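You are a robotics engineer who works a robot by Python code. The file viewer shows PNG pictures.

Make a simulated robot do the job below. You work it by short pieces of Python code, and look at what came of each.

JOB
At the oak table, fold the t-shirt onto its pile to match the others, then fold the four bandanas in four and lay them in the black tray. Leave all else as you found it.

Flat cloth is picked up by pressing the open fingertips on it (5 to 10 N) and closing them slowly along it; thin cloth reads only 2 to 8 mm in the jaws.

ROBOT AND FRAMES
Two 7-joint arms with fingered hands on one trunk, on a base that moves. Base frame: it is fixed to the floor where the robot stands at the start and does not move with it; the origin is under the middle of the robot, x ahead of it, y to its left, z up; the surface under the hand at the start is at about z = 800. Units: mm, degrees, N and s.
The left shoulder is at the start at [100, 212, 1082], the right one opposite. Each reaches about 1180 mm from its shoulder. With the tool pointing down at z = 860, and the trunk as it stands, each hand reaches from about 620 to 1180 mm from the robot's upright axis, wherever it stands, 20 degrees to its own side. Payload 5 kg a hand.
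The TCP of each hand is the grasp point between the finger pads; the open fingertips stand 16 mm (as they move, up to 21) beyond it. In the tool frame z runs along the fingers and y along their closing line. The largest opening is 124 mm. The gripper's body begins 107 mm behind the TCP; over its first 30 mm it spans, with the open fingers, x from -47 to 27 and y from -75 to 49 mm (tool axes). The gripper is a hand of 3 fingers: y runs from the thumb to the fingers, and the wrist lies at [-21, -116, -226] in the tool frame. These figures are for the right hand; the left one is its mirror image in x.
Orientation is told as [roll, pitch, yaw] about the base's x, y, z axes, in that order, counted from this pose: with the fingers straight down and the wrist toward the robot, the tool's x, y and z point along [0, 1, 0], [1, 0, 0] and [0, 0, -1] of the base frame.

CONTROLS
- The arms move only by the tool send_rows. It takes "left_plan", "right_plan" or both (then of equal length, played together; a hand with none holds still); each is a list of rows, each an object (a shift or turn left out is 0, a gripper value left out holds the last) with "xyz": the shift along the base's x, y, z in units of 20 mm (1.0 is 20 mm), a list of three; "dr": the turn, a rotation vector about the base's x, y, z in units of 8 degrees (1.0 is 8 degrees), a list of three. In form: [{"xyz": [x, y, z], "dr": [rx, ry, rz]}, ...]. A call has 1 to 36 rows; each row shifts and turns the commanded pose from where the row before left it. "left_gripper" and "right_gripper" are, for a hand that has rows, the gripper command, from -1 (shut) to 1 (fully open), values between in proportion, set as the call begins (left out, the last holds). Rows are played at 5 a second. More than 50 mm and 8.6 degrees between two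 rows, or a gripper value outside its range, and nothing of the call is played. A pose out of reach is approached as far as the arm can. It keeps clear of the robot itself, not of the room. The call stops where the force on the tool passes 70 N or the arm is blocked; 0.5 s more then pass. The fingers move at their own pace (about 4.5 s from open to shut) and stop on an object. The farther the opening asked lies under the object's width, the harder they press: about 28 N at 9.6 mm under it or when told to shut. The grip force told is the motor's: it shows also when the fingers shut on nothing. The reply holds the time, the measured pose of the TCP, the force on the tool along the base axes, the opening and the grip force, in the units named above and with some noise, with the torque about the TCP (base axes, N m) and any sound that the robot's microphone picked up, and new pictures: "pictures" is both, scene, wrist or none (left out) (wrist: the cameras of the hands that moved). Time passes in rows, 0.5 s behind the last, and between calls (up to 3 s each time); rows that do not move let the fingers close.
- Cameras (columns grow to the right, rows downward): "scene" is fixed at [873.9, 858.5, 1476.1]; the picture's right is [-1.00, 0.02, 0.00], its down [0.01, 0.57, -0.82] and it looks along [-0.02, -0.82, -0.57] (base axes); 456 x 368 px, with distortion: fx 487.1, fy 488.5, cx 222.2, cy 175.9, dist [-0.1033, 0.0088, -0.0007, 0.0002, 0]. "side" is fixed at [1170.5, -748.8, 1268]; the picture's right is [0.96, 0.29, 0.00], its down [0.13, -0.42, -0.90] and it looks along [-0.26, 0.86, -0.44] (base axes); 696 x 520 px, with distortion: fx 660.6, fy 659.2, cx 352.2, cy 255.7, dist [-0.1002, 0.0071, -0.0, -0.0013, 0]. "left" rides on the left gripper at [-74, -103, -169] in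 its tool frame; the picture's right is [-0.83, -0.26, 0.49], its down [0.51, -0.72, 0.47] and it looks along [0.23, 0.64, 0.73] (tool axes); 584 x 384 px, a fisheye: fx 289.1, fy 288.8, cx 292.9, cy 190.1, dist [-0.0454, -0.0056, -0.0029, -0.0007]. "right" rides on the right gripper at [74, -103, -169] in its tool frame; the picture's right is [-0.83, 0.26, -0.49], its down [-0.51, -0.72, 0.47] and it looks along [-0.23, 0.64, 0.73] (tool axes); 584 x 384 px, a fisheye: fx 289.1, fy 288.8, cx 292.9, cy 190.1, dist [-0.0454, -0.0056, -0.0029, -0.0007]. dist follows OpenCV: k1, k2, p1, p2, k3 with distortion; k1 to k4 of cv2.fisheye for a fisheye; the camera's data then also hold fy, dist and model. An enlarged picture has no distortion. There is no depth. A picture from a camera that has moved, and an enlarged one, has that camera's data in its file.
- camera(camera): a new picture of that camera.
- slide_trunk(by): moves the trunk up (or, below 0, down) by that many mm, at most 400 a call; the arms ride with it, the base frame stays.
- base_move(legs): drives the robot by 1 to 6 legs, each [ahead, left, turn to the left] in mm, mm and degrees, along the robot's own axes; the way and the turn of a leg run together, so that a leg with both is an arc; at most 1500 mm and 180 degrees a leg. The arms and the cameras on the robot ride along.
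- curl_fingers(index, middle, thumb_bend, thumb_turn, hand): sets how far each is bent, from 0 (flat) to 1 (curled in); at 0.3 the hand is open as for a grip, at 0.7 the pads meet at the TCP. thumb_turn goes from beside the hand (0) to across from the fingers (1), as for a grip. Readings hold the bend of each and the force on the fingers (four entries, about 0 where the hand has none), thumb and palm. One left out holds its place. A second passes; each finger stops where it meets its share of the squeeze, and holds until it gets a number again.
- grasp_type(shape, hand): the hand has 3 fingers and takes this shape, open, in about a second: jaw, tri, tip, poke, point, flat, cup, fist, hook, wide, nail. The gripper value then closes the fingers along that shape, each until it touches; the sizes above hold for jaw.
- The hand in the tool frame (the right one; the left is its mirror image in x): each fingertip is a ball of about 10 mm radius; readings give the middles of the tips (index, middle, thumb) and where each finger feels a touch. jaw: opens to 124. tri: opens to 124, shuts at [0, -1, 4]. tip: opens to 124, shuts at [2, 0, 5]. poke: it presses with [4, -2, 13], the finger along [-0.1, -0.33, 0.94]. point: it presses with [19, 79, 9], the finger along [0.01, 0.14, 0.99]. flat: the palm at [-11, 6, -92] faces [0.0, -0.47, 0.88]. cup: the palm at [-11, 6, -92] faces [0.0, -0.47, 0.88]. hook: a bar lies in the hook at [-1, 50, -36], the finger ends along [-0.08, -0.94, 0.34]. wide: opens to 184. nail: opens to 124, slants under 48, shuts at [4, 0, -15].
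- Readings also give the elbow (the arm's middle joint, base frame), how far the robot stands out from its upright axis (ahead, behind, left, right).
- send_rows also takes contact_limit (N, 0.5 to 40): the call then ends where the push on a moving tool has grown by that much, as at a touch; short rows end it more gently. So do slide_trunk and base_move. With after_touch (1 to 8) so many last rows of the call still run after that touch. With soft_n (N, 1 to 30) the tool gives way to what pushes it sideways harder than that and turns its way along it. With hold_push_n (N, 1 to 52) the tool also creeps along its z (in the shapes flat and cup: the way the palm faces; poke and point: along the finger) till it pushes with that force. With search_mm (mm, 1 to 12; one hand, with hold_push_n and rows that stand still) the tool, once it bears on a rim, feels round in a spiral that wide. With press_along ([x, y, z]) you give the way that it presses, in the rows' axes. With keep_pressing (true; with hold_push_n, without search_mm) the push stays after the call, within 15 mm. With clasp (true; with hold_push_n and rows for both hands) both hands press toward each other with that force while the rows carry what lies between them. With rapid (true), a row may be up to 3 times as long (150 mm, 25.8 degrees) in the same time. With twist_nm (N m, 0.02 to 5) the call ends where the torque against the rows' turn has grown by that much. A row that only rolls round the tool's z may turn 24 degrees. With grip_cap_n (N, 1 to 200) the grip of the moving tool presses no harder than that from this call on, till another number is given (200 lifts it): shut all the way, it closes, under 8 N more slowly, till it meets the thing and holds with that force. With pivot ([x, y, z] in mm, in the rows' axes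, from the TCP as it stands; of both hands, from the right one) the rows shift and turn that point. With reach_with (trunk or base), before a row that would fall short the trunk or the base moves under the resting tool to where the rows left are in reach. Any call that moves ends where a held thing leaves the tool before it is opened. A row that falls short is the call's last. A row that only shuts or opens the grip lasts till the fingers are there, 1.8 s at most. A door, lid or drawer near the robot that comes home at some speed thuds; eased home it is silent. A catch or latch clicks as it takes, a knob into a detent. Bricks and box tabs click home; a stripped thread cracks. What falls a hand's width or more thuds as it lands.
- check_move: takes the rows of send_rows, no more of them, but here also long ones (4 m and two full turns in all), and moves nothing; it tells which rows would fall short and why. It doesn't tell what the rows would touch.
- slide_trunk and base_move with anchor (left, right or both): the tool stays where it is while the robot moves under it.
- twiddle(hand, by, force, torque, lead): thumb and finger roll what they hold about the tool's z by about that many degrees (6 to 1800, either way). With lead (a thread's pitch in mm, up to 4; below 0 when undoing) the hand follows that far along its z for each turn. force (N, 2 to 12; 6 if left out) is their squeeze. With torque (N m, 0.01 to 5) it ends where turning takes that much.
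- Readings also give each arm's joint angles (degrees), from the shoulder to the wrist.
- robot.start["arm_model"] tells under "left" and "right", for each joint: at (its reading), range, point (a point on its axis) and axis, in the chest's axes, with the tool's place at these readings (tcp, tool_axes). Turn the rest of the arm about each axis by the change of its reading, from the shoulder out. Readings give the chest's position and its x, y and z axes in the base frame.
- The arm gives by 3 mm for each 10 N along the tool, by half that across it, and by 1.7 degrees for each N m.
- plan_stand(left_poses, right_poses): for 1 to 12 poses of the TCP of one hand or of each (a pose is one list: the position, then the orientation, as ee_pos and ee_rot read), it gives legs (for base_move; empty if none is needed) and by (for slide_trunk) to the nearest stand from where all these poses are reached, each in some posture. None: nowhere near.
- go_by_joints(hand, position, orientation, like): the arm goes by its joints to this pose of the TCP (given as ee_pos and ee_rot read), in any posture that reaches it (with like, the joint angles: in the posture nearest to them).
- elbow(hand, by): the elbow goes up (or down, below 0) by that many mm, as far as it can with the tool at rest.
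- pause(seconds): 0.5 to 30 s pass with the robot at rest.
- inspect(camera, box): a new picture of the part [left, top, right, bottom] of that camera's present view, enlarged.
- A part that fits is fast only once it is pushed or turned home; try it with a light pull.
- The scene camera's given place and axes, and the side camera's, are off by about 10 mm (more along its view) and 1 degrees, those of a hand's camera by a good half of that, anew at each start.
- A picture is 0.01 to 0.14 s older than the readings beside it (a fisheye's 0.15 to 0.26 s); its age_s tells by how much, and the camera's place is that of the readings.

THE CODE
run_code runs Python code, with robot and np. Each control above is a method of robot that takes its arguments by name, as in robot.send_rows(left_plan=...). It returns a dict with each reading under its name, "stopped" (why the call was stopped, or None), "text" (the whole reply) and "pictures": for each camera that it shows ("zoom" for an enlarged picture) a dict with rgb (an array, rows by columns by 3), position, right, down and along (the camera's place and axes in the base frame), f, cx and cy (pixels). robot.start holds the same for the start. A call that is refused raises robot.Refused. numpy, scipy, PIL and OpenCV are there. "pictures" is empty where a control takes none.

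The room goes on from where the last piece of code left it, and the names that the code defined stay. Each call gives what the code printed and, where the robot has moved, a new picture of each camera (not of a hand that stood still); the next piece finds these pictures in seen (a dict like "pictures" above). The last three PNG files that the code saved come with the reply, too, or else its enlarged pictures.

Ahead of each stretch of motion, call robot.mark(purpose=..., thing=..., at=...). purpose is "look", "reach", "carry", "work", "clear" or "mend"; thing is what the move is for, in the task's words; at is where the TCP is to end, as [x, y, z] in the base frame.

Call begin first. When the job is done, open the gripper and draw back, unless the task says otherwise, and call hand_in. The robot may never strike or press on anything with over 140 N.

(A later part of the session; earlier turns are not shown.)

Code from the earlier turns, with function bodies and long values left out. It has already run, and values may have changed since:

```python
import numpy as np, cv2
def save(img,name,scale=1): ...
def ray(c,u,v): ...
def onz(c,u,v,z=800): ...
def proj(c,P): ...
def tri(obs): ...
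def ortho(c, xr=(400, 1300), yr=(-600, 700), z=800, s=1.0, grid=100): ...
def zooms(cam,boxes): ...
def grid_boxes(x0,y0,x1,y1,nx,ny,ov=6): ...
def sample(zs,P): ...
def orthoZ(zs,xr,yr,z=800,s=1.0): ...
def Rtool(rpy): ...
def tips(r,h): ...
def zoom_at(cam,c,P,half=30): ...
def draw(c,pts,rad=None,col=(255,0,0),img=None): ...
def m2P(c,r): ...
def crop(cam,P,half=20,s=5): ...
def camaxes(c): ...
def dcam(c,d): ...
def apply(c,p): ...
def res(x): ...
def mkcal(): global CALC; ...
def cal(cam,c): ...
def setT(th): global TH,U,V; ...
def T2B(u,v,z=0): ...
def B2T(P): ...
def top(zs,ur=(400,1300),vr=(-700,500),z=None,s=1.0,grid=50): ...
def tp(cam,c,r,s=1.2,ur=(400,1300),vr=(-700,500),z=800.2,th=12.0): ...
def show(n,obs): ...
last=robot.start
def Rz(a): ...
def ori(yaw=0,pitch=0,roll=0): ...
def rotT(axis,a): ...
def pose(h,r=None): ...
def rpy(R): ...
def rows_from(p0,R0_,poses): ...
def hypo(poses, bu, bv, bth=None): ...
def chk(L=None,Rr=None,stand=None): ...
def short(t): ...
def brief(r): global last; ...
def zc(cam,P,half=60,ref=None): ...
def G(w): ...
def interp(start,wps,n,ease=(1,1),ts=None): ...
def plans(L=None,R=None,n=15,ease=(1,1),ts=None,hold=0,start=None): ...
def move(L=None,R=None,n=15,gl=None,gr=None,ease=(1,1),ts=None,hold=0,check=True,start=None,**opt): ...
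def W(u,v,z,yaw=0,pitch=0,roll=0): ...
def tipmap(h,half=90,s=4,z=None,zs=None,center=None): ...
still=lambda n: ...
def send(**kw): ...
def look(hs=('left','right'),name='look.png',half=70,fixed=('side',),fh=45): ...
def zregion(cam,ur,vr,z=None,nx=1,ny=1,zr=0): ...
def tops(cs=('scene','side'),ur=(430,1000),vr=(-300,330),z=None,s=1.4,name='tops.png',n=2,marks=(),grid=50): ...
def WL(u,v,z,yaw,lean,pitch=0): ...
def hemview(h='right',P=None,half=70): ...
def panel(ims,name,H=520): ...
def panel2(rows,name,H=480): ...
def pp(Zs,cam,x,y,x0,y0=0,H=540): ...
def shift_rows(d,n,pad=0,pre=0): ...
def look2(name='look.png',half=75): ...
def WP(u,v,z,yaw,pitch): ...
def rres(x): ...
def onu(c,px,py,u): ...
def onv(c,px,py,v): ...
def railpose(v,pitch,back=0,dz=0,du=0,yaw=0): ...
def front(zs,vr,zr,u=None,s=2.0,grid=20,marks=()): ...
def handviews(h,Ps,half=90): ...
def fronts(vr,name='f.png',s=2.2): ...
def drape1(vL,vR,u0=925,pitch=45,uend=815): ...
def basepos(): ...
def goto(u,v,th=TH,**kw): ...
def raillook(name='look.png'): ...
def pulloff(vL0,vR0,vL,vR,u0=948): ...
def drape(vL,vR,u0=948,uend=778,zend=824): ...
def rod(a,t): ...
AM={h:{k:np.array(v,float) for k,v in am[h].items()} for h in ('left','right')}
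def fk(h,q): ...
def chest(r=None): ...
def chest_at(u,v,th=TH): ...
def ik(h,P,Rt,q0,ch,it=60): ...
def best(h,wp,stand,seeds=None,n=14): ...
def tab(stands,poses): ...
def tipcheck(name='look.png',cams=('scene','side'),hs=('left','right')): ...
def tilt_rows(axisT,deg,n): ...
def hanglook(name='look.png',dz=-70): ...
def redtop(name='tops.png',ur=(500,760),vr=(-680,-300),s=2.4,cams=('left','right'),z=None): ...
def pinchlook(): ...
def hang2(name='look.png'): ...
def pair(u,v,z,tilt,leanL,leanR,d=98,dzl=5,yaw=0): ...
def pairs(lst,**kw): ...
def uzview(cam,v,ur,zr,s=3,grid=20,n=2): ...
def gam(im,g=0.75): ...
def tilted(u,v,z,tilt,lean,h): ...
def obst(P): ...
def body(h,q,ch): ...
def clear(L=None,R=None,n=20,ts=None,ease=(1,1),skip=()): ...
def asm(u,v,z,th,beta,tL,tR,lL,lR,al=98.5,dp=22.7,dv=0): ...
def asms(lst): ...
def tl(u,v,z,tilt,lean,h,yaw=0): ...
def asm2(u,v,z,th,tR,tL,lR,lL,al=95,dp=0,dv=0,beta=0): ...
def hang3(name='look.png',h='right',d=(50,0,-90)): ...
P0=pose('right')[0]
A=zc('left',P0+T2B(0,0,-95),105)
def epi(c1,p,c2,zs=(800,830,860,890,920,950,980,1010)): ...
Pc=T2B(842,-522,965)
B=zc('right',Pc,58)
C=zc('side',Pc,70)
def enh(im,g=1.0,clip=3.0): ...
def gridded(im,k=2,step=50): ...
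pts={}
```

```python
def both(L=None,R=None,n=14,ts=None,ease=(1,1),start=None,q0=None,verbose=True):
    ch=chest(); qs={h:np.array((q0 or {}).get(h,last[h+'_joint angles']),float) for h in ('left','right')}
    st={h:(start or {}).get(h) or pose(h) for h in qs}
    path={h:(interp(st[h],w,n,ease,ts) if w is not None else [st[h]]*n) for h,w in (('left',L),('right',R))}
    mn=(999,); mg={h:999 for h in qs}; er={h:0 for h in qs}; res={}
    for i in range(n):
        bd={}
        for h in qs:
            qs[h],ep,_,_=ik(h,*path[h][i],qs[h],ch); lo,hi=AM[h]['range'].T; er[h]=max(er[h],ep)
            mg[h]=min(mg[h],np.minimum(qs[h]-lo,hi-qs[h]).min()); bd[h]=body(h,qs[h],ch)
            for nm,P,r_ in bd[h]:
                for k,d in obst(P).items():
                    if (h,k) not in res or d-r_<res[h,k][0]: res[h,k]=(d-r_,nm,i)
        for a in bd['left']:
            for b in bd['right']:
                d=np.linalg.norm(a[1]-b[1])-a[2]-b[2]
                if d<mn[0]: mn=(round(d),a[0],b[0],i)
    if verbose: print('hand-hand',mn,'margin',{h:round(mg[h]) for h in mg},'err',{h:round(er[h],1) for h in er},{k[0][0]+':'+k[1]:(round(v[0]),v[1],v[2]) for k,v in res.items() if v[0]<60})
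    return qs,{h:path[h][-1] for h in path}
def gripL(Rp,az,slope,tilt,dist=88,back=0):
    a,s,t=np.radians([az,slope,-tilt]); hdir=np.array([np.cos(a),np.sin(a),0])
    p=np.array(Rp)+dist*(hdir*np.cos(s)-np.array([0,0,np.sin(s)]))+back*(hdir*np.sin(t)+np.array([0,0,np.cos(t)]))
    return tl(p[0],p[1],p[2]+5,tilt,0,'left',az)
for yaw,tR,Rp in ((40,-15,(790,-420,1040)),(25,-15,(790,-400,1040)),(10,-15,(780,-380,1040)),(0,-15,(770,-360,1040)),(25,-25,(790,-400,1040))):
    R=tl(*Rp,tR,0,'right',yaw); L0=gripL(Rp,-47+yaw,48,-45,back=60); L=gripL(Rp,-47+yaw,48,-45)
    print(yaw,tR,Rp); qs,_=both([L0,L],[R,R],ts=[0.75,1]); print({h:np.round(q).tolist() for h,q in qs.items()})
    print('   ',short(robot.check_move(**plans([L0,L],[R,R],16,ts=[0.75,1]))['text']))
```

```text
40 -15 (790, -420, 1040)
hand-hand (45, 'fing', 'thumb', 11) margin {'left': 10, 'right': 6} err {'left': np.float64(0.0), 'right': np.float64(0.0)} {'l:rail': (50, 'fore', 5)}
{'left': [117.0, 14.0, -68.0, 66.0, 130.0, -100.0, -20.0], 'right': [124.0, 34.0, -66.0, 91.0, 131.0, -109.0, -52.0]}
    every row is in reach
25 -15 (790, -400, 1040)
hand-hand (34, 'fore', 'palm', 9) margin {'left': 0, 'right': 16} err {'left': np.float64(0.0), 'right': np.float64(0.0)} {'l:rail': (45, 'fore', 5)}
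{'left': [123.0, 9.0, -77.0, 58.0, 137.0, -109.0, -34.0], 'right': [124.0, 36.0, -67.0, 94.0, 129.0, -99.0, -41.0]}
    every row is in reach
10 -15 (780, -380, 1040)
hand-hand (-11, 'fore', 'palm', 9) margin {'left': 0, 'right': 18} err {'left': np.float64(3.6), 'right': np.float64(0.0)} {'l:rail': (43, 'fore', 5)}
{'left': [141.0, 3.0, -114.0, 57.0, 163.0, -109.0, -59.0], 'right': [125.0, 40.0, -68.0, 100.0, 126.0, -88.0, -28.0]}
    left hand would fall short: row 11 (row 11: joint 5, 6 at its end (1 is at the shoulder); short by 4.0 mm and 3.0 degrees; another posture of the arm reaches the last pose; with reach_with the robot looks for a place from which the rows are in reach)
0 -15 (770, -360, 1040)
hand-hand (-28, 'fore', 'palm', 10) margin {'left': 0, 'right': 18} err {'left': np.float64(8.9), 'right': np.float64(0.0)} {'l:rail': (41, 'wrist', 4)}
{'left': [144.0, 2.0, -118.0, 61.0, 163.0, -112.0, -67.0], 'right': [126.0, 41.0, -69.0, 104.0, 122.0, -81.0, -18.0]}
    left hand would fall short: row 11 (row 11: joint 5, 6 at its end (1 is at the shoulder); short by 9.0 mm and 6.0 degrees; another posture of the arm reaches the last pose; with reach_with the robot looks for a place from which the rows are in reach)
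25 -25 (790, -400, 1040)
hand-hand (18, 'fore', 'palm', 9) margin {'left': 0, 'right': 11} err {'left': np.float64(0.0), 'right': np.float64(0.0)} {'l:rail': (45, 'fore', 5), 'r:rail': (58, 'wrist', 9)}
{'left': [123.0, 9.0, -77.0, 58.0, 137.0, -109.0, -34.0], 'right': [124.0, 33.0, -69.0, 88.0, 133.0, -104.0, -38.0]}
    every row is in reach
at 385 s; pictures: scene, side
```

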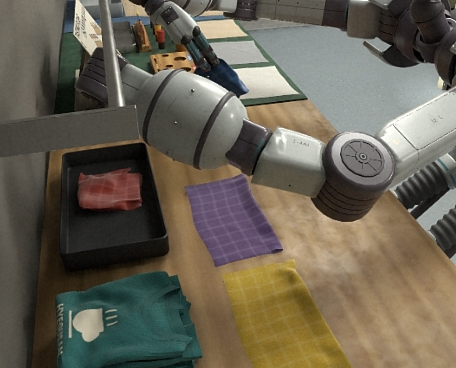

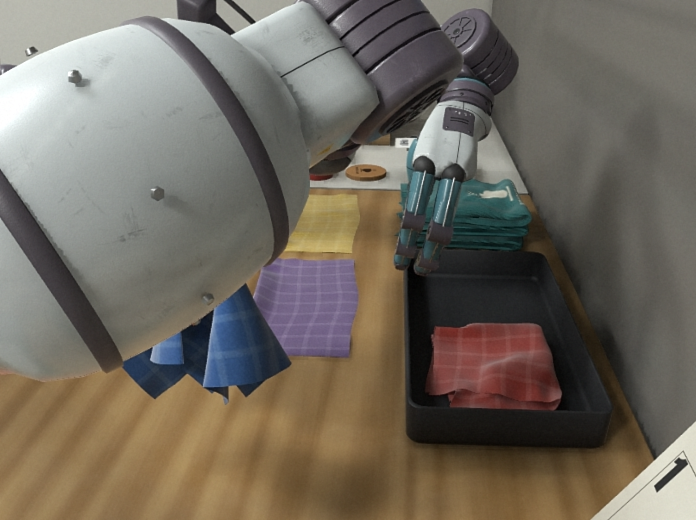

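```python
Rp=(772,-430,1035)
R=tl(*Rp,-12,0,'right',40); L0=gripL(Rp,-5,45,-42,back=70)
qs,_=both([L0],[R],n=12)
robot.mark(purpose='reach',thing='blue bandana: second grip on its middle line',at=L0[0].tolist())
r=move([L0],[R],n=12,gl=84,hold=3)
P0=pose('right')[0]
A=zc('left',P0+T2B(30,0,-70),130); B=zc('right',P0+T2B(20,0,-70),100); C=zc('side',P0+T2B(20,0,-90),120)
for im,nm in ((A,'a.png'),(B,'b.png'),(C,'c.png')): save(gridded(enh(im['rgb'],clip=2),1.7),nm)
```

```text
hand-hand (52, 'palm', 'neck', 11) margin {'left': 14, 'right': 9} err {'left': np.float64(0.0), 'right': np.float64(0.0)} {'l:rail': (55, 'wrist', 11)}
>> ["left joints allow a turn about the tool's z of: [30.0, -40.0]", "right joints allow a turn about the tool's z of: [240.0, -50.0]"]
t=388.1 stopped=None base=[227.8, -290.4, 13.4] chest=[306.1, -271.9, 1096.7]
 left: T=[880.9, -439.5, 1028.9] rpyT=[-42.1, -0.3, -95.2] F=[0.3, -0.1, -0.5] w=80.3 grip=0.1 ff=[0.1, 0.0, 0.1, 0.0, 0.1, 0.0] elbowT=[728.0, -67.0, 1062.0] q=[121.7, 10.1, -66.0, 58.0, 129.0, -101.9, -21.5]
    tips=[[-7.8, 50.9, 5.2], [15.6, 50.5, 5.5], [0.1, -52.7, 4.2]] tipsT=[[867.1, -489.3, 1030.5], [884.2, -490.5, 1014.6], [883.0, -386.7, 1025.4]]
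 right: T=[772.3, -429.0, 1035.2] rpyT=[12.1, -0.1, 129.8] F=[0.1, -0.2, 0.1] w=0.0 grip=27.4 ff=[0.0, 0.1, 0.0, 0.0, 0.0, 0.0] elbowT=[658.0, -804.0, 1078.0] q=[123.0, 36.9, -65.1, 96.1, 130.3, -105.7, -52.9]
    tips=[[6.7, 5.9, 5.5], [-18.2, 2.5, 4.9], [-0.1, -13.4, 4.0]] tipsT=[[762.6, -429.4, 1031.2], [783.6, -416.4, 1026.6], [780.3, -439.8, 1031.2]]
at 389 s; pictures: scene, right, left, side, a.png, b.png, c.png
```

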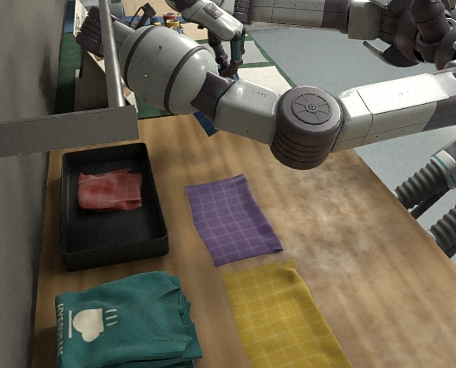

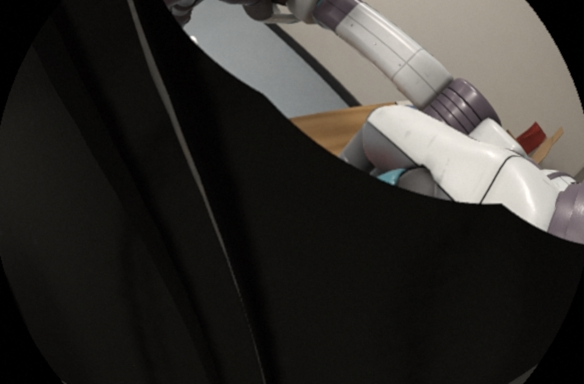

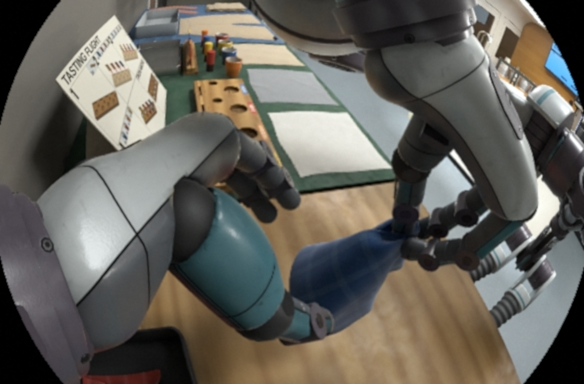

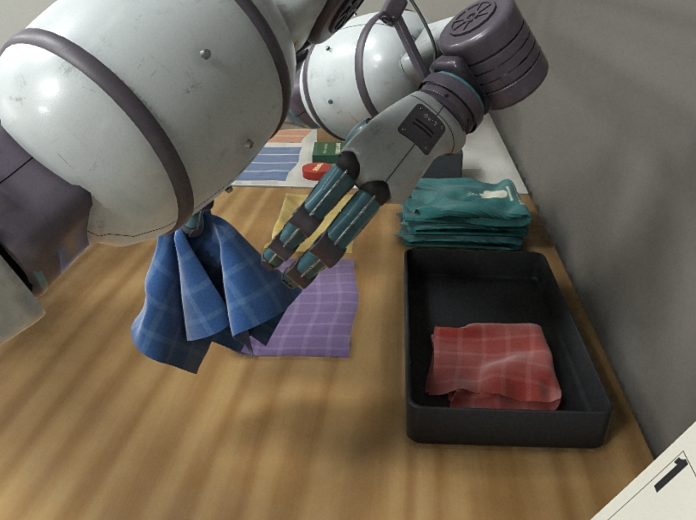

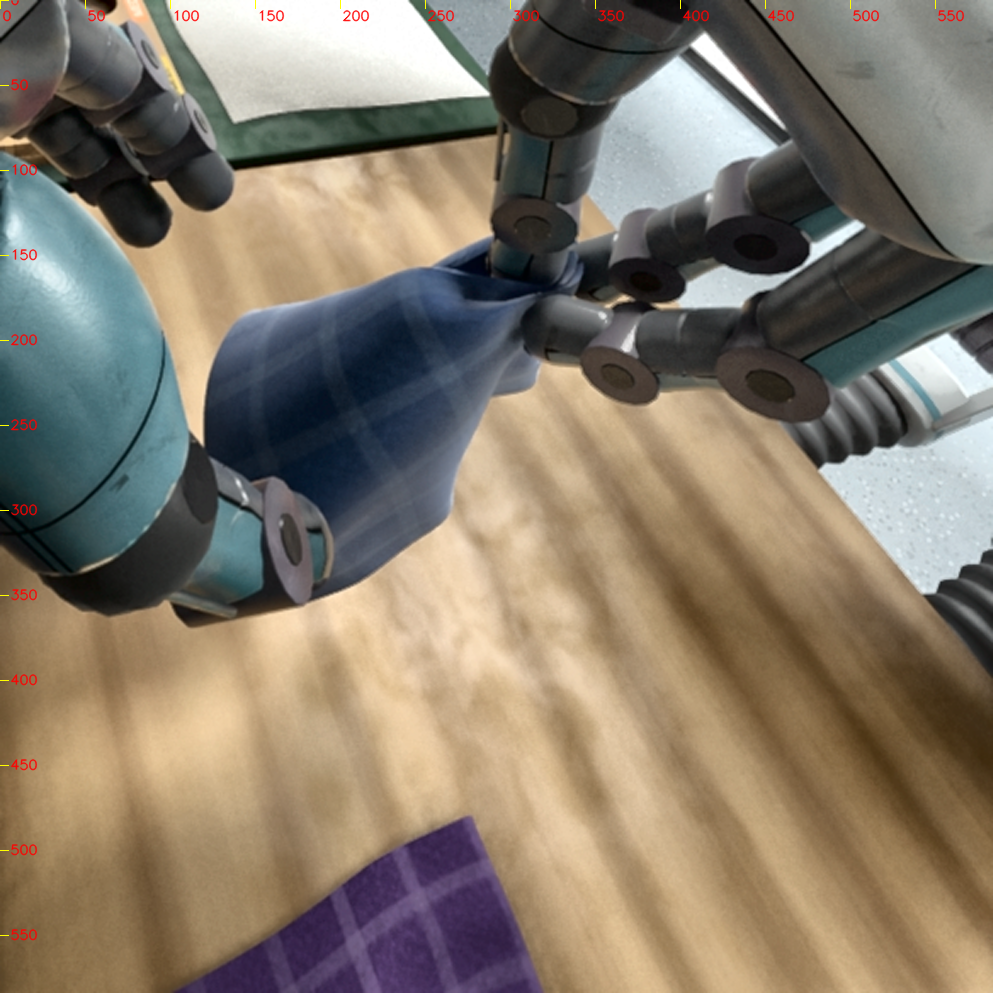

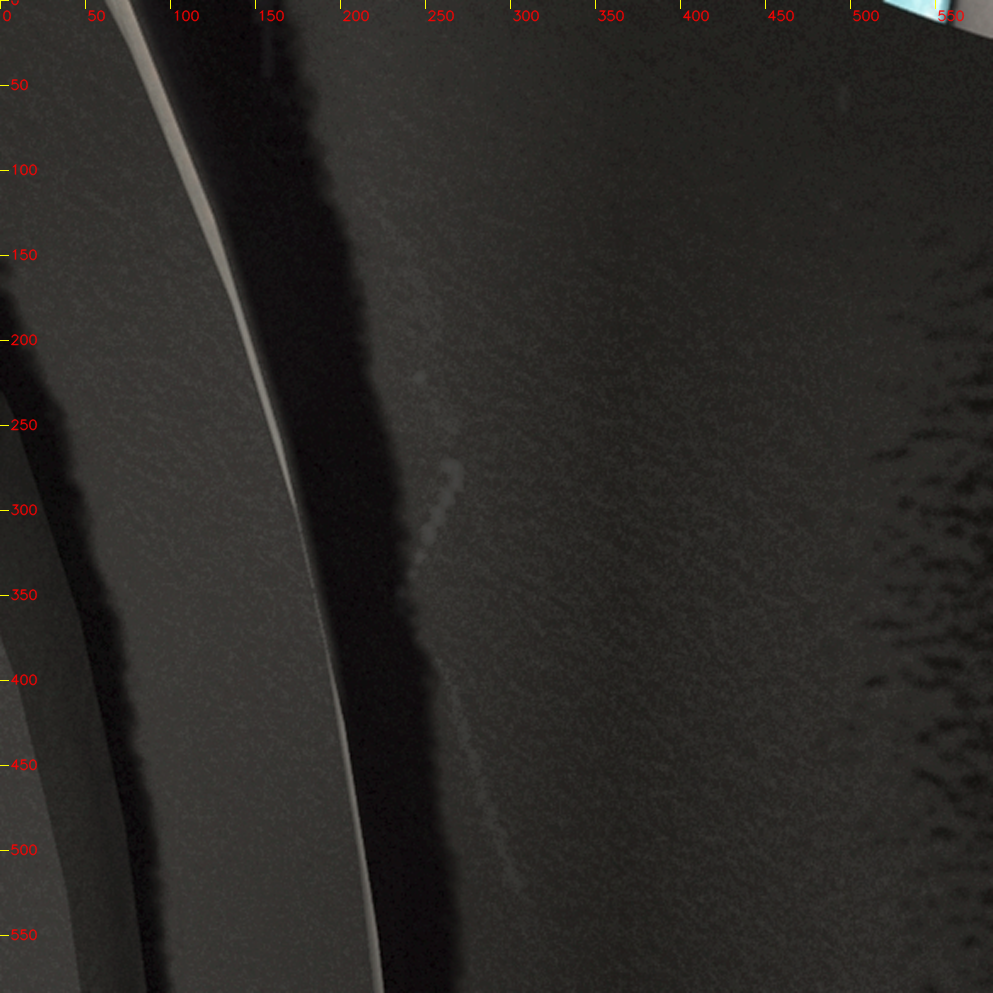

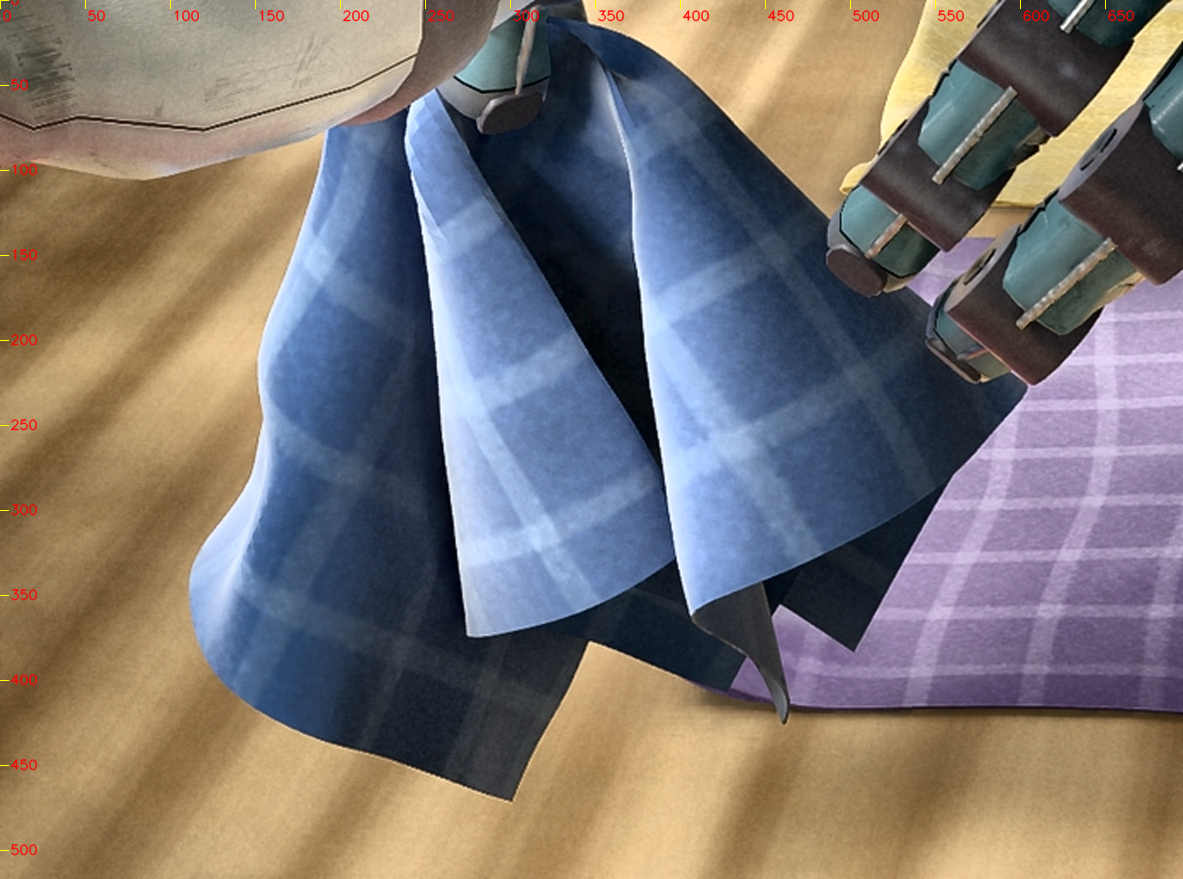

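```python
D=zc('scene',T2B(790,-430,890),45)
save(gridded(enh(D['rgb'],clip=2),2),'d.png')
print('bottom-left in scene'); epi(C,(301,470),D,zs=(840,855,870,885,900))
print('top-left in scene'); epi(C,(502,383),D,zs=(840,855,870,885,900))
print('top-left in left'); epi(C,(502,383),A,zs=(840,855,870,885,900))
print('top-right in scene'); epi(C,(462,425),D,zs=(840,855,870,885,900))
print(AM['left']['range'].tolist())
```

```text
bottom-left in scene
840 [ 757. -412.  840.] [303. 284.]
855 [ 765. -432.  855.] [279. 241.]
870 [ 772. -452.  870.] [255. 199.]
885 [ 780. -473.  885.] [232. 157.]
900 [ 787. -493.  900.] [208. 115.]
top-left in scene
840 [ 823. -346.  840.] [208. 369.]
855 [ 828. -368.  855.] [186. 320.]
870 [ 833. -391.  870.] [165. 272.]
885 [ 838. -413.  885.] [145. 225.]
900 [ 844. -436.  900.] [124. 178.]
top-left in left
840 [ 823. -346.  840.] [197. 444.]
855 [ 828. -368.  855.] [183. 403.]
870 [ 833. -391.  870.] [168. 363.]
885 [ 838. -413.  885.] [154. 323.]
900 [ 844. -436.  900.] [140. 284.]
top-right in scene
840 [ 813. -377.  840.] [213. 333.]
855 [ 818. -398.  855.] [192. 287.]
870 [ 824. -420.  870.] [171. 241.]
885 [ 829. -441.  885.] [151. 196.]
900 [ 835. -463.  900.] [130. 152.]
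[[-66.0, 170.0], [-23.0, 147.0], [-147.0, 147.0], [2.0, 144.0], [-164.0, 164.0], [-115.0, 115.0], [-172.0, 172.0]]
at 389 s; pictures: d.png
```

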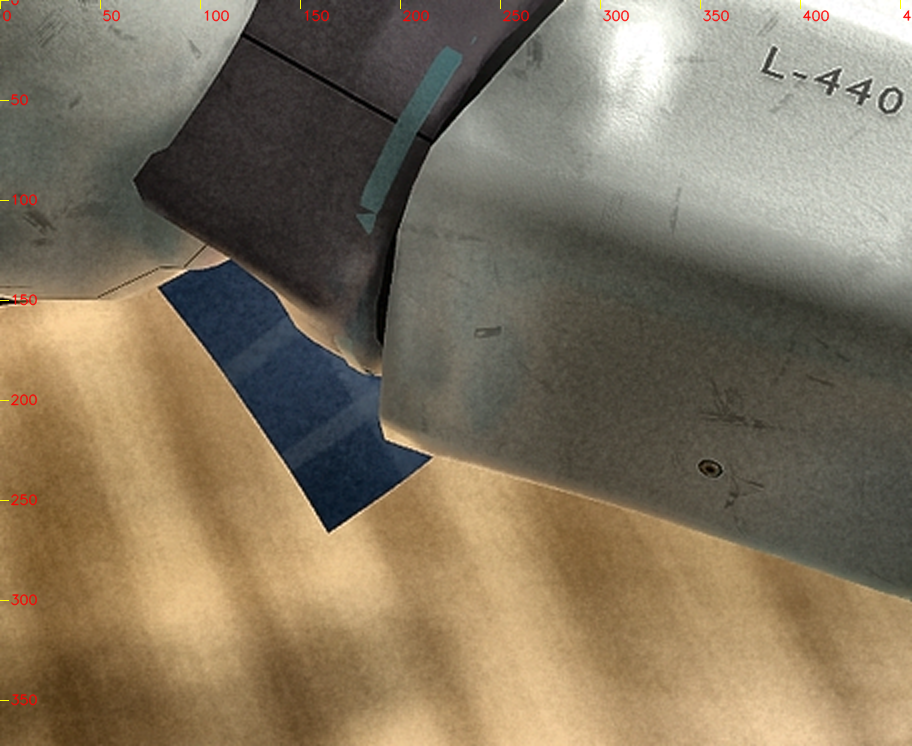

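```python
def sd(u,v,z,az,inc,h):
    """hand comes from azimuth az, inc degrees off the vertical, jaws closing across"""
    return tl(u,v,z,-inc,0,h,az)
for u0,v0 in ((850,-470),(880,-480),(820,-500)):
    R=[tl(810,-450,1070,-22,0,'right',-15),tl(u0,v0,1100,-35,0,'right',-80)]
    c=np.array([u0-27,v0+57,955]); az=110; hd=np.array([np.cos(np.radians(az)),np.sin(np.radians(az)),0])
    L=[sd(890,-325,1020,50,60,'left'),sd(*(c+hd*75+[0,0,5]),az,88,'left')]
    qs,en=both(L,R,n=20,ts=[0.5,1]); print({h:np.round(q).tolist() for h,q in qs.items()})
    qs,en=both([sd(*c,az,88,'left')],None,n=5,start=en,q0=qs); print({h:np.round(q).tolist() for h,q in qs.items()})
```

```text
hand-hand (56, 'palm', 'neck', 0) margin {'left': 4, 'right': 10} err {'left': np.float64(0.0), 'right': np.float64(0.0)} {'l:rail': (59, 'wrist', 0), 'l:table': (-66, 'elbow', 17)}
{'left': [59.0, 42.0, -38.0, 140.0, 4.0, -44.0, 132.0], 'right': [134.0, 64.0, -74.0, 116.0, 96.0, -60.0, 58.0]}
hand-hand (142, 'fing', 'fing', 4) margin {'left': 5, 'right': 28} err {'left': np.float64(0.0), 'right': np.float64(0.0)} {'l:table': (-146, 'elbow', 4)}
{'left': [64.0, 31.0, -43.0, 134.0, -1.0, -48.0, 130.0], 'right': [134.0, 64.0, -74.0, 116.0, 96.0, -60.0, 58.0]}
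hand-hand (57, 'palm', 'neck', 0) margin {'left': 9, 'right': 10} err {'left': np.float64(0.0), 'right': np.float64(0.0)} {'l:rail': (59, 'wrist', 0), 'l:table': (-103, 'elbow', 18)}
{'left': [62.0, 39.0, -39.0, 135.0, 5.0, -43.0, 131.0], 'right': [133.0, 62.0, -75.0, 112.0, 97.0, -60.0, 54.0]}
hand-hand (142, 'fing', 'fing', 4) margin {'left': 9, 'right': 32} err {'left': np.float64(0.0), 'right': np.float64(0.0)} {'l:table': (-144, 'elbow', 4)}
{'left': [66.0, 29.0, -44.0, 130.0, 1.0, -46.0, 129.0], 'right': [133.0, 62.0, -75.0, 112.0, 97.0, -60.0, 54.0]}
hand-hand (56, 'palm', 'neck', 0) margin {'left': 1, 'right': 10} err {'left': np.float64(0.0), 'right': np.float64(0.0)} {'l:rail': (59, 'wrist', 0), 'l:table': (-69, 'elbow', 17)}
{'left': [59.0, 38.0, -41.0, 143.0, -1.0, -49.0, 133.0], 'right': [133.0, 69.0, -73.0, 120.0, 99.0, -60.0, 56.0]}
hand-hand (142, 'fing', 'fing', 4) margin {'left': 2, 'right': 24} err {'left': np.float64(0.0), 'right': np.float64(0.0)} {'l:table': (-162, 'elbow', 4)}
{'left': [63.0, 28.0, -47.0, 136.0, -5.0, -52.0, 130.0], 'right': [133.0, 69.0, -73.0, 120.0, 99.0, -60.0, 56.0]}
at 389 s; pictures: none, as the robot has not moved
```

```python
def elb(h,q):
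    cp,cR=chest(); p,R,pts,_=fk(h,q); return np.round(B2T(cp+cR@pts[3])).tolist(),np.round(B2T(cp+cR@pts[5])).tolist()
for u0,v0,z0,az,inc in ((880,-490,1220,90,80),(900,-520,1220,90,80),(880,-520,1250,100,85),(900,-520,1200,80,75),(880,-500,1200,90,70)):
    yawR=az-195
    R=[tl(815,-460,1120,-22,0,'right',-20),tl(u0,v0,z0,-35,0,'right',yawR)]
    hd=np.array([np.cos(np.radians(az)),np.sin(np.radians(az)),0]); c=np.array([u0,v0,z0-145])+hd*56
    L=[sd(890,-335,1075,45,58,'left'),sd(*(c+hd*75+[0,0,10]),az,inc,'left')]
    print(u0,v0,z0,az,inc)
    qs,en=both(L,R,n=20,ts=[0.5,1]); print({h:(np.round(q).tolist(),elb(h,q)) for h,q in qs.items()})
    qs,en=both([sd(*c,az,inc,'left')],None,n=5,start=en,q0=qs); print(np.round(qs['left']),elb('left',qs['left']))
```

```text
880 -490 1220 90 80
hand-hand (55, 'palm', 'neck', 0) margin {'left': 14, 'right': 10} err {'left': np.float64(0.0), 'right': np.float64(0.0)} {'l:rail': (55, 'wrist', 3)}
{'left': ([112.0, 54.0, -70.0, 122.0, 52.0, -23.0, 118.0], ([553.0, 247.0, 1019.0], [764.0, -133.0, 1103.0])), 'right': ([148.0, 59.0, -77.0, 113.0, 85.0, -74.0, 86.0], ([511.0, -934.0, 1198.0], [730.0, -602.0, 1393.0]))}
hand-hand (137, 'fing', 'fing', 4) margin {'left': 22, 'right': 22} err {'left': np.float64(0.0), 'right': np.float64(0.0)} {}
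[108.  44. -67. 121.  41. -31. 125.] ([603.0, 189.0, 982.0], [764.0, -208.0, 1093.0])
900 -520 1220 90 80
hand-hand (55, 'palm', 'neck', 0) margin {'left': 14, 'right': 10} err {'left': np.float64(0.0), 'right': np.float64(0.0)} {'l:rail': (55, 'wrist', 3)}
{'left': ([112.0, 49.0, -70.0, 118.0, 50.0, -25.0, 119.0], ([581.0, 220.0, 1012.0], [784.0, -163.0, 1103.0])), 'right': ([147.0, 60.0, -76.0, 110.0, 86.0, -74.0, 81.0], ([505.0, -941.0, 1190.0], [750.0, -632.0, 1393.0]))}
hand-hand (137, 'fing', 'fing', 4) margin {'left': 26, 'right': 23} err {'left': np.float64(0.0), 'right': np.float64(0.0)} {}
[108.  40. -67. 117.  40. -31. 125.] ([626.0, 159.0, 978.0], [784.0, -238.0, 1093.0])
880 -520 1250 100 85
hand-hand (56, 'palm', 'neck', 0) margin {'left': 14, 'right': 10} err {'left': np.float64(0.0), 'right': np.float64(0.0)} {'l:rail': (57, 'wrist', 0)}
{'left': ([102.0, 47.0, -58.0, 130.0, 28.0, -42.0, 139.0], ([578.0, 207.0, 958.0], [704.0, -188.0, 1113.0])), 'right': ([148.0, 60.0, -74.0, 106.0, 96.0, -73.0, 69.0], ([502.0, -942.0, 1193.0], [752.0, -656.0, 1423.0]))}
hand-hand (138, 'fing', 'fing', 4) margin {'left': 15, 'right': 22} err {'left': np.float64(0.0), 'right': np.float64(0.0)} {}
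[102.  36. -60. 126.  22. -47. 140.] ([627.0, 138.0, 935.0], [717.0, -262.0, 1103.0])
900 -520 1200 80 75
hand-hand (55, 'palm', 'neck', 0) margin {'left': 14, 'right': 10} err {'left': np.float64(0.0), 'right': np.float64(0.0)} {'l:rail': (53, 'wrist', 3)}
{'left': ([120.0, 48.0, -80.0, 109.0, 94.0, -19.0, 74.0], ([597.0, 211.0, 1053.0], [848.0, -151.0, 1103.0])), 'right': ([148.0, 60.0, -78.0, 114.0, 78.0, -78.0, 94.0], ([507.0, -939.0, 1191.0], [733.0, -604.0, 1372.0]))}
hand-hand (136, 'fing', 'fing', 4) margin {'left': 35, 'right': 22} err {'left': np.float64(0.0), 'right': np.float64(0.0)} {}
[120.  41. -81. 109.  70. -19.  98.] ([634.0, 168.0, 1047.0], [834.0, -225.0, 1093.0])
880 -500 1200 90 70
hand-hand (55, 'palm', 'neck', 0) margin {'left': 14, 'right': 10} err {'left': np.float64(0.0), 'right': np.float64(0.0)} {'l:rail': (52, 'wrist', 4)}
{'left': ([118.0, 53.0, -75.0, 121.0, 57.0, -30.0, 112.0], ([566.0, 240.0, 1049.0], [764.0, -150.0, 1122.0])), 'right': ([147.0, 61.0, -77.0, 114.0, 84.0, -73.0, 86.0], ([503.0, -943.0, 1185.0], [730.0, -612.0, 1373.0]))}
hand-hand (135, 'fing', 'fing', 4) margin {'left': 23, 'right': 23} err {'left': np.float64(0.0), 'right': np.float64(0.0)} {}
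[115.  43. -74. 120.  47. -36. 120.] ([618.0, 184.0, 1025.0], [764.0, -225.0, 1112.0])
at 389 s; pictures: none, as the robot has not moved
```

```python
u0,v0,z0,az,inc=890,-510,1220,90,82
R=[tl(820,-465,1120,-22,0,'right',-25),tl(u0,v0,z0,-35,0,'right',az-195)]
c=np.array([u0,v0+56,z0-145])
L=[sd(895,-330,1075,45,58,'left'),sd(*(c+[0,90,12]),az,inc,'left')]
both(L,R,n=22,ts=[0.5,1])
robot.mark(purpose='mend',thing='blue bandana: its first fold opened, take it by a corner to refold',at=L[-1][0].tolist())
r=move(L,R,n=22,ts=[0.5,1],gl=44,hold=4)
P0=pose('right')[0]
A=zc('left',P0+T2B(0,30,-100),150); C=zc('side',P0+T2B(0,0,-100),170); D=zc('scene',P0+T2B(0,0,-100),60); B=zc('right',P0+T2B(0,0,-90),110)
panel2([[A['rgb'],B['rgb']],[C['rgb'],D['rgb']]],'look.png',H=584)
```

```text
hand-hand (55, 'palm', 'neck', 0) margin {'left': 14, 'right': 10} err {'left': np.float64(0.0), 'right': np.float64(0.0)} {'l:rail': (55, 'wrist', 4)}
Traceback (most recent call last):
  File "code163", line 7, in <module>
    r=move(L,R,n=22,ts=[0.5,1],gl=44,hold=4)
  File "code16", line 29, in move
    kw=plans(L,R,n,ease,ts,hold,start)
  File "code16", line 25, in plans
    assert mx<=50 and mr<=8.6,(h,mx,mr)
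           ^^^^^^^^^^^^^^^^^^
AssertionError: ('right', np.float64(14.915751585211288), np.float64(10.06974188092004))
at 389 s; pictures: none, as the robot has not moved
```

```python
r=move(L,R,n=27,ts=[0.47,1],gl=44,hold=3)
P0=pose('right')[0]
A=zc('left',P0+T2B(0,30,-100),150); C=zc('side',P0+T2B(0,0,-100),170); D=zc('scene',P0+T2B(0,0,-100),60); B=zc('right',P0+T2B(0,0,-90),110)
panel2([[A['rgb'],B['rgb']],[C['rgb'],D['rgb']]],'look.png',H=584)
```

```text
>> ["left joints allow a turn about the tool's z of: [360.0, -150.0]", "right joints allow a turn about the tool's z of: [120.0, -220.0]"]
t=395.0 stopped=None base=[227.8, -290.5, 13.4] chest=[306.1, -272.0, 1096.5]
 left: T=[889.1, -363.8, 1087.8] rpyT=[-81.8, 0.1, -0.3] F=[-2.0, -0.3, 1.4] w=43.1 grip=0.0 ff=[0.1, 0.1, 0.0, 0.0, 0.1, 0.0] elbowT=[558.0, 243.0, 1023.0] q=[112.9, 53.2, -72.1, 120.1, 50.4, -20.6, 121.0]
    tips=[[-8.1, 30.9, 4.4], [16.3, 32.2, 4.6], [-0.4, -32.5, 3.3]] tipsT=[[920.0, -369.5, 1095.1], [921.3, -366.2, 1071.0], [856.6, -366.9, 1087.8]]
 right: T=[890.1, -510.7, 1220.5] rpyT=[34.9, -0.4, -14.9] F=[0.0, -0.3, 0.3] w=0.0 grip=28.3 ff=[0.1, 0.1, 0.0, 0.0, 0.1, 0.1] elbowT=[507.0, -940.0, 1189.0] q=[146.9, 59.8, -75.3, 111.3, 85.4, -74.4, 82.7]
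    tips=[[8.5, 5.9, 4.8], [-16.8, 0.5, 3.3], [-1.6, -11.7, 3.6]] tipsT=[[898.2, -502.8, 1221.5], [887.6, -522.3, 1208.2], [879.0, -507.0, 1216.6]]
at 396 s; pictures: scene, right, left, side, look.png
```

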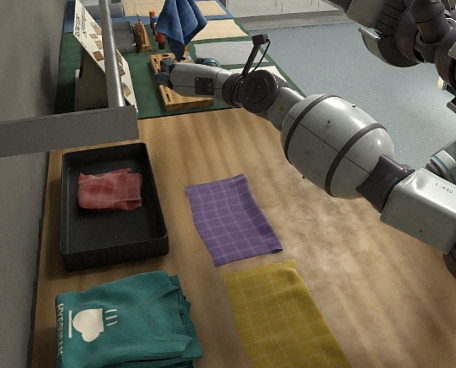

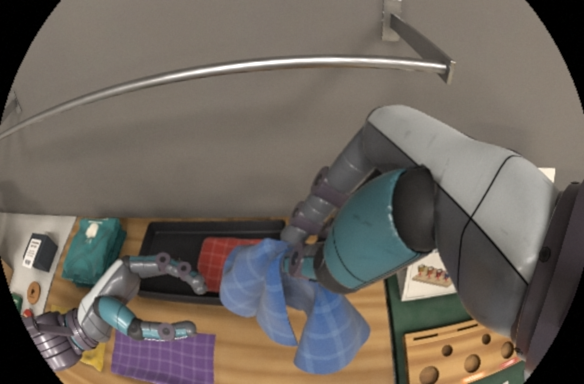

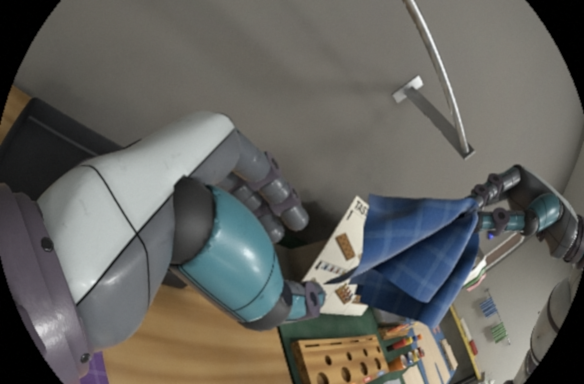

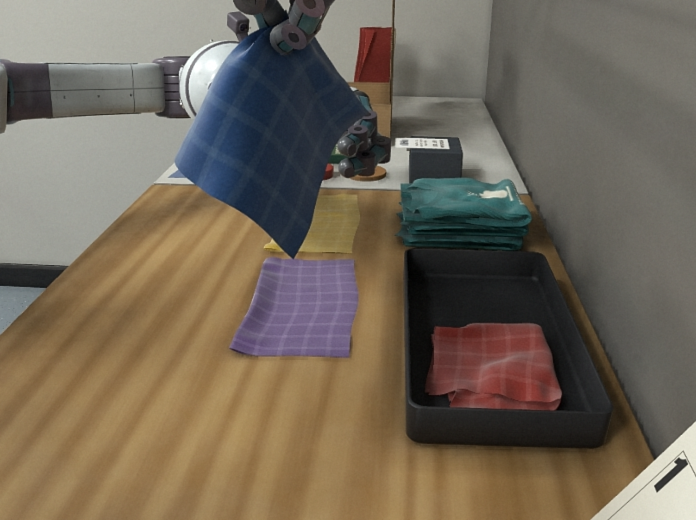

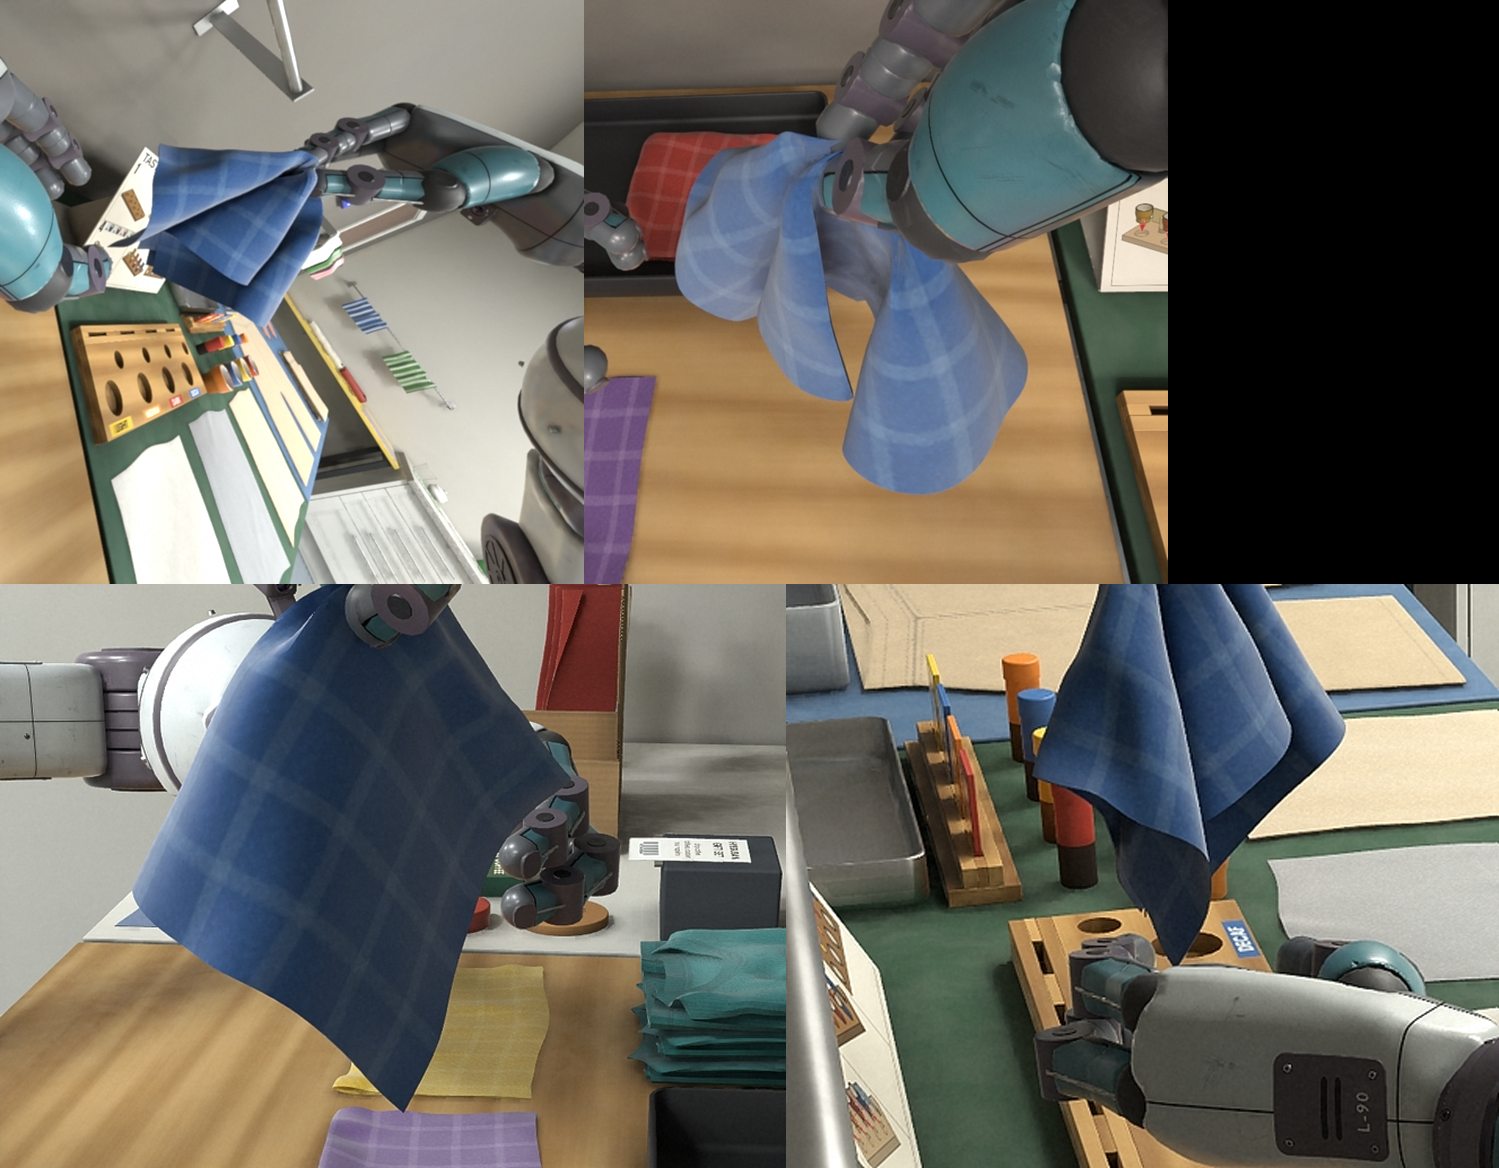

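```python
Pc=T2B(888,-470,1085)
A=zc('left',Pc,50); D=zc('scene',Pc,32)
save(gridded(enh(A['rgb'],clip=2),1.8),'a.png'); save(gridded(enh(D['rgb'],clip=2),2.2),'d.png')
```

```text
at 396 s; pictures: a.png, d.png
```

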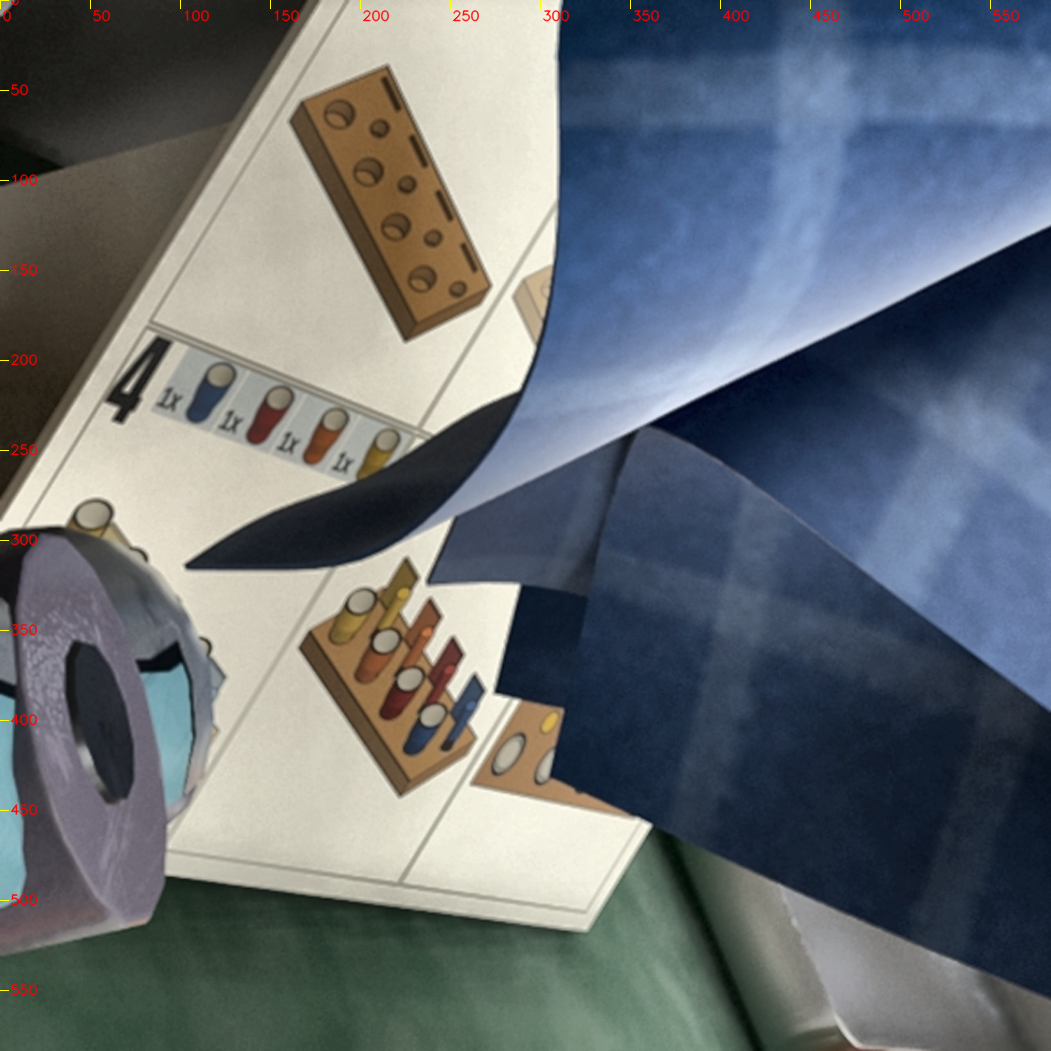

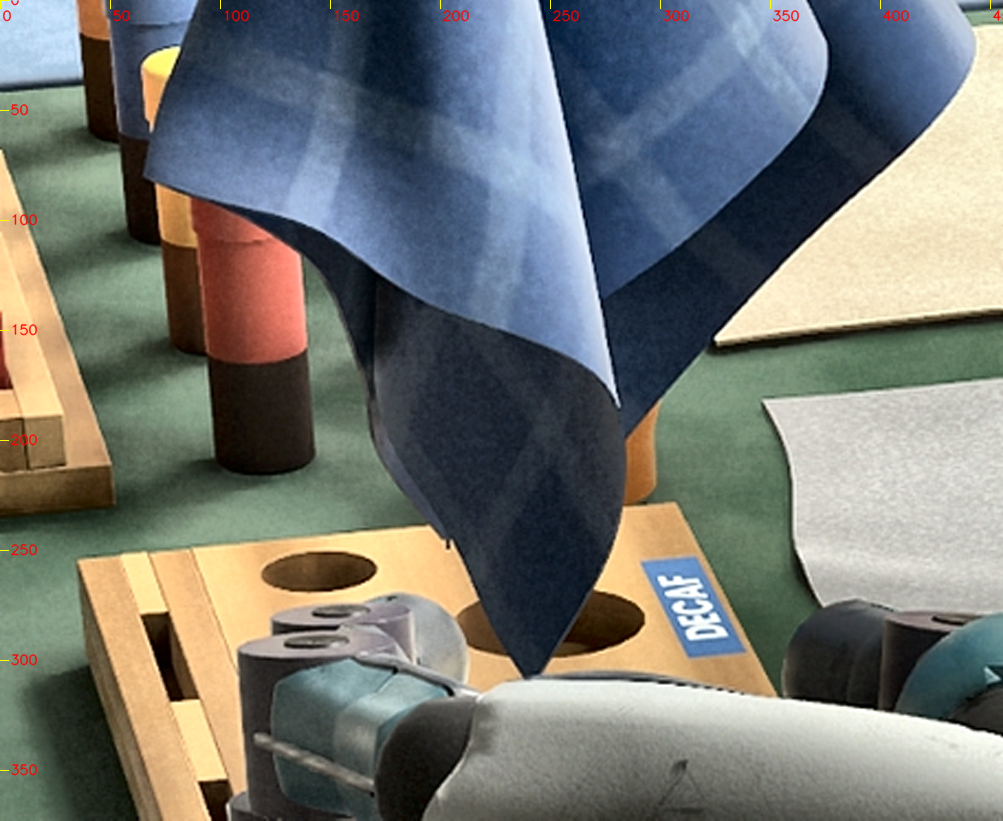

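```python
K=show('corner',[(A,104,315),(D,241,311)])
def edgematch(cA,polyA,cB,polyB,n=6):
    pb=np.array(polyB,float); t=np.linspace(0,len(pb)-1,300); PB=np.c_[np.interp(t,range(len(pb)),pb[:,0]),np.interp(t,range(len(pb)),pb[:,1])]
    out=[]
    for p in polyA:
        rs=[tri([(cA,*p),(cB,*q)]) for q in PB]; k=int(np.argmin([r[1][0] for r in rs])); out.append(rs[k][0]); print(p,np.round(PB[k]),np.round(B2T(rs[k][0]),1),rs[k][1])
    return out
print('end edge'); e1=edgematch(A,[(150,316),(190,313),(230,295),(265,258),(292,210),(308,140)],D,[(241,311),(262,278),(280,240),(285,205),(275,175),(250,158),(200,140),(170,122),(140,102)])
print('open edge'); e2=edgematch(A,[(150,287),(200,267),(240,244),(285,218)],D,[(241,311),(222,275),(205,240),(185,215),(172,180),(170,140)])
print('left cam',np.round(B2T(A['position'])))
```

```text
corner [ 890.6 -454.2 1053.4] [2.9 2.9]
end edge
(150, 316) [270. 260.] [ 881.  -440.5 1072.1] [0. 0.]
(190, 313) [280. 237.] [ 877.5 -438.9 1080.1] [0. 0.]
(230, 295) [284. 213.] [ 876.3 -437.  1089. ] [0. 0.]
(265, 258) [279. 187.] [ 877.8 -434.1 1098.4] [0. 0.]
(292, 210) [261. 166.] [ 883.  -435.1 1105.8] [0. 0.]
(308, 140) [215. 145.] [ 896.3 -444.2 1110.6] [0. 0.]
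open edge
(150, 287) [217. 266.] [ 895.3 -464.8 1062.7] [0. 0.]
(200, 267) [202. 236.] [ 898.5 -476.1 1069.4] [0. 0.]
(240, 244) [183. 209.] [ 902.8 -486.5 1075.2] [0. 0.]
(285, 218) [172. 177.] [ 905.1 -491.7 1084.7] [0. 0.]
left cam [ 791. -206. 1182.]
at 396 s; pictures: none, as the robot has not moved
```

```python
L=[sd(890,-459,1082,100,84,'left')]
both(L,None,n=7)
robot.mark(purpose='reach',thing='blue bandana: loose corner',at=L[-1][0].tolist())
r=move(L,None,n=7,hold=1)
Pc=pose('left')[0]
A=zc('left',Pc,70); D=zc('scene',Pc,32); B=zc('right',Pc,50); C=zc('side',Pc,70)
panel2([[A['rgb'],B['rgb']],[C['rgb'],D['rgb']]],'look.png',H=584)
```

```text
hand-hand (133, 'fing', 'fing', 6) margin {'left': 21, 'right': 23} err {'left': np.float64(0.0), 'right': np.float64(0.0)} {}
>> ["left joints allow a turn about the tool's z of: [360.0, -90.0]"]
t=397.3 stopped=None base=[227.8, -290.4, 13.4] chest=[306.4, -272.0, 1095.8]
 left: T=[891.1, -459.1, 1081.7] rpyT=[-84.0, -0.1, 10.3] F=[-1.7, 0.0, 0.9] w=43.1 grip=0.0 ff=[0.1, 0.0, 0.0, 0.0, 0.0, 0.0] elbowT=[621.0, 142.0, 928.0] q=[101.0, 36.8, -61.0, 123.1, 21.7, -44.2, 138.4]
    tips=[[-8.1, 30.9, 4.4], [16.3, 32.2, 4.6], [-0.4, -32.5, 3.3]] tipsT=[[922.4, -458.7, 1089.3], [923.3, -456.2, 1065.1], [859.7, -468.2, 1081.7]]
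 right: T=[890.4, -510.7, 1220.4] rpyT=[34.9, -0.4, -14.9] F=[0.1, -0.4, 0.0] w=0.0 grip=28.1 ff=[0.0, 0.1, 0.0, 0.0, 0.0, 0.0] elbowT=[507.0, -940.0, 1188.0] q=[146.9, 59.8, -75.2, 111.3, 85.5, -74.4, 82.7]
    tips=[[8.5, 5.9, 4.8], [-16.8, 0.5, 3.3], [-1.6, -11.7, 3.6]] tipsT=[[898.6, -502.8, 1221.4], [887.9, -522.3, 1208.1], [879.3, -506.9, 1216.5]]
at 397 s; pictures: scene, left, side, look.png
```

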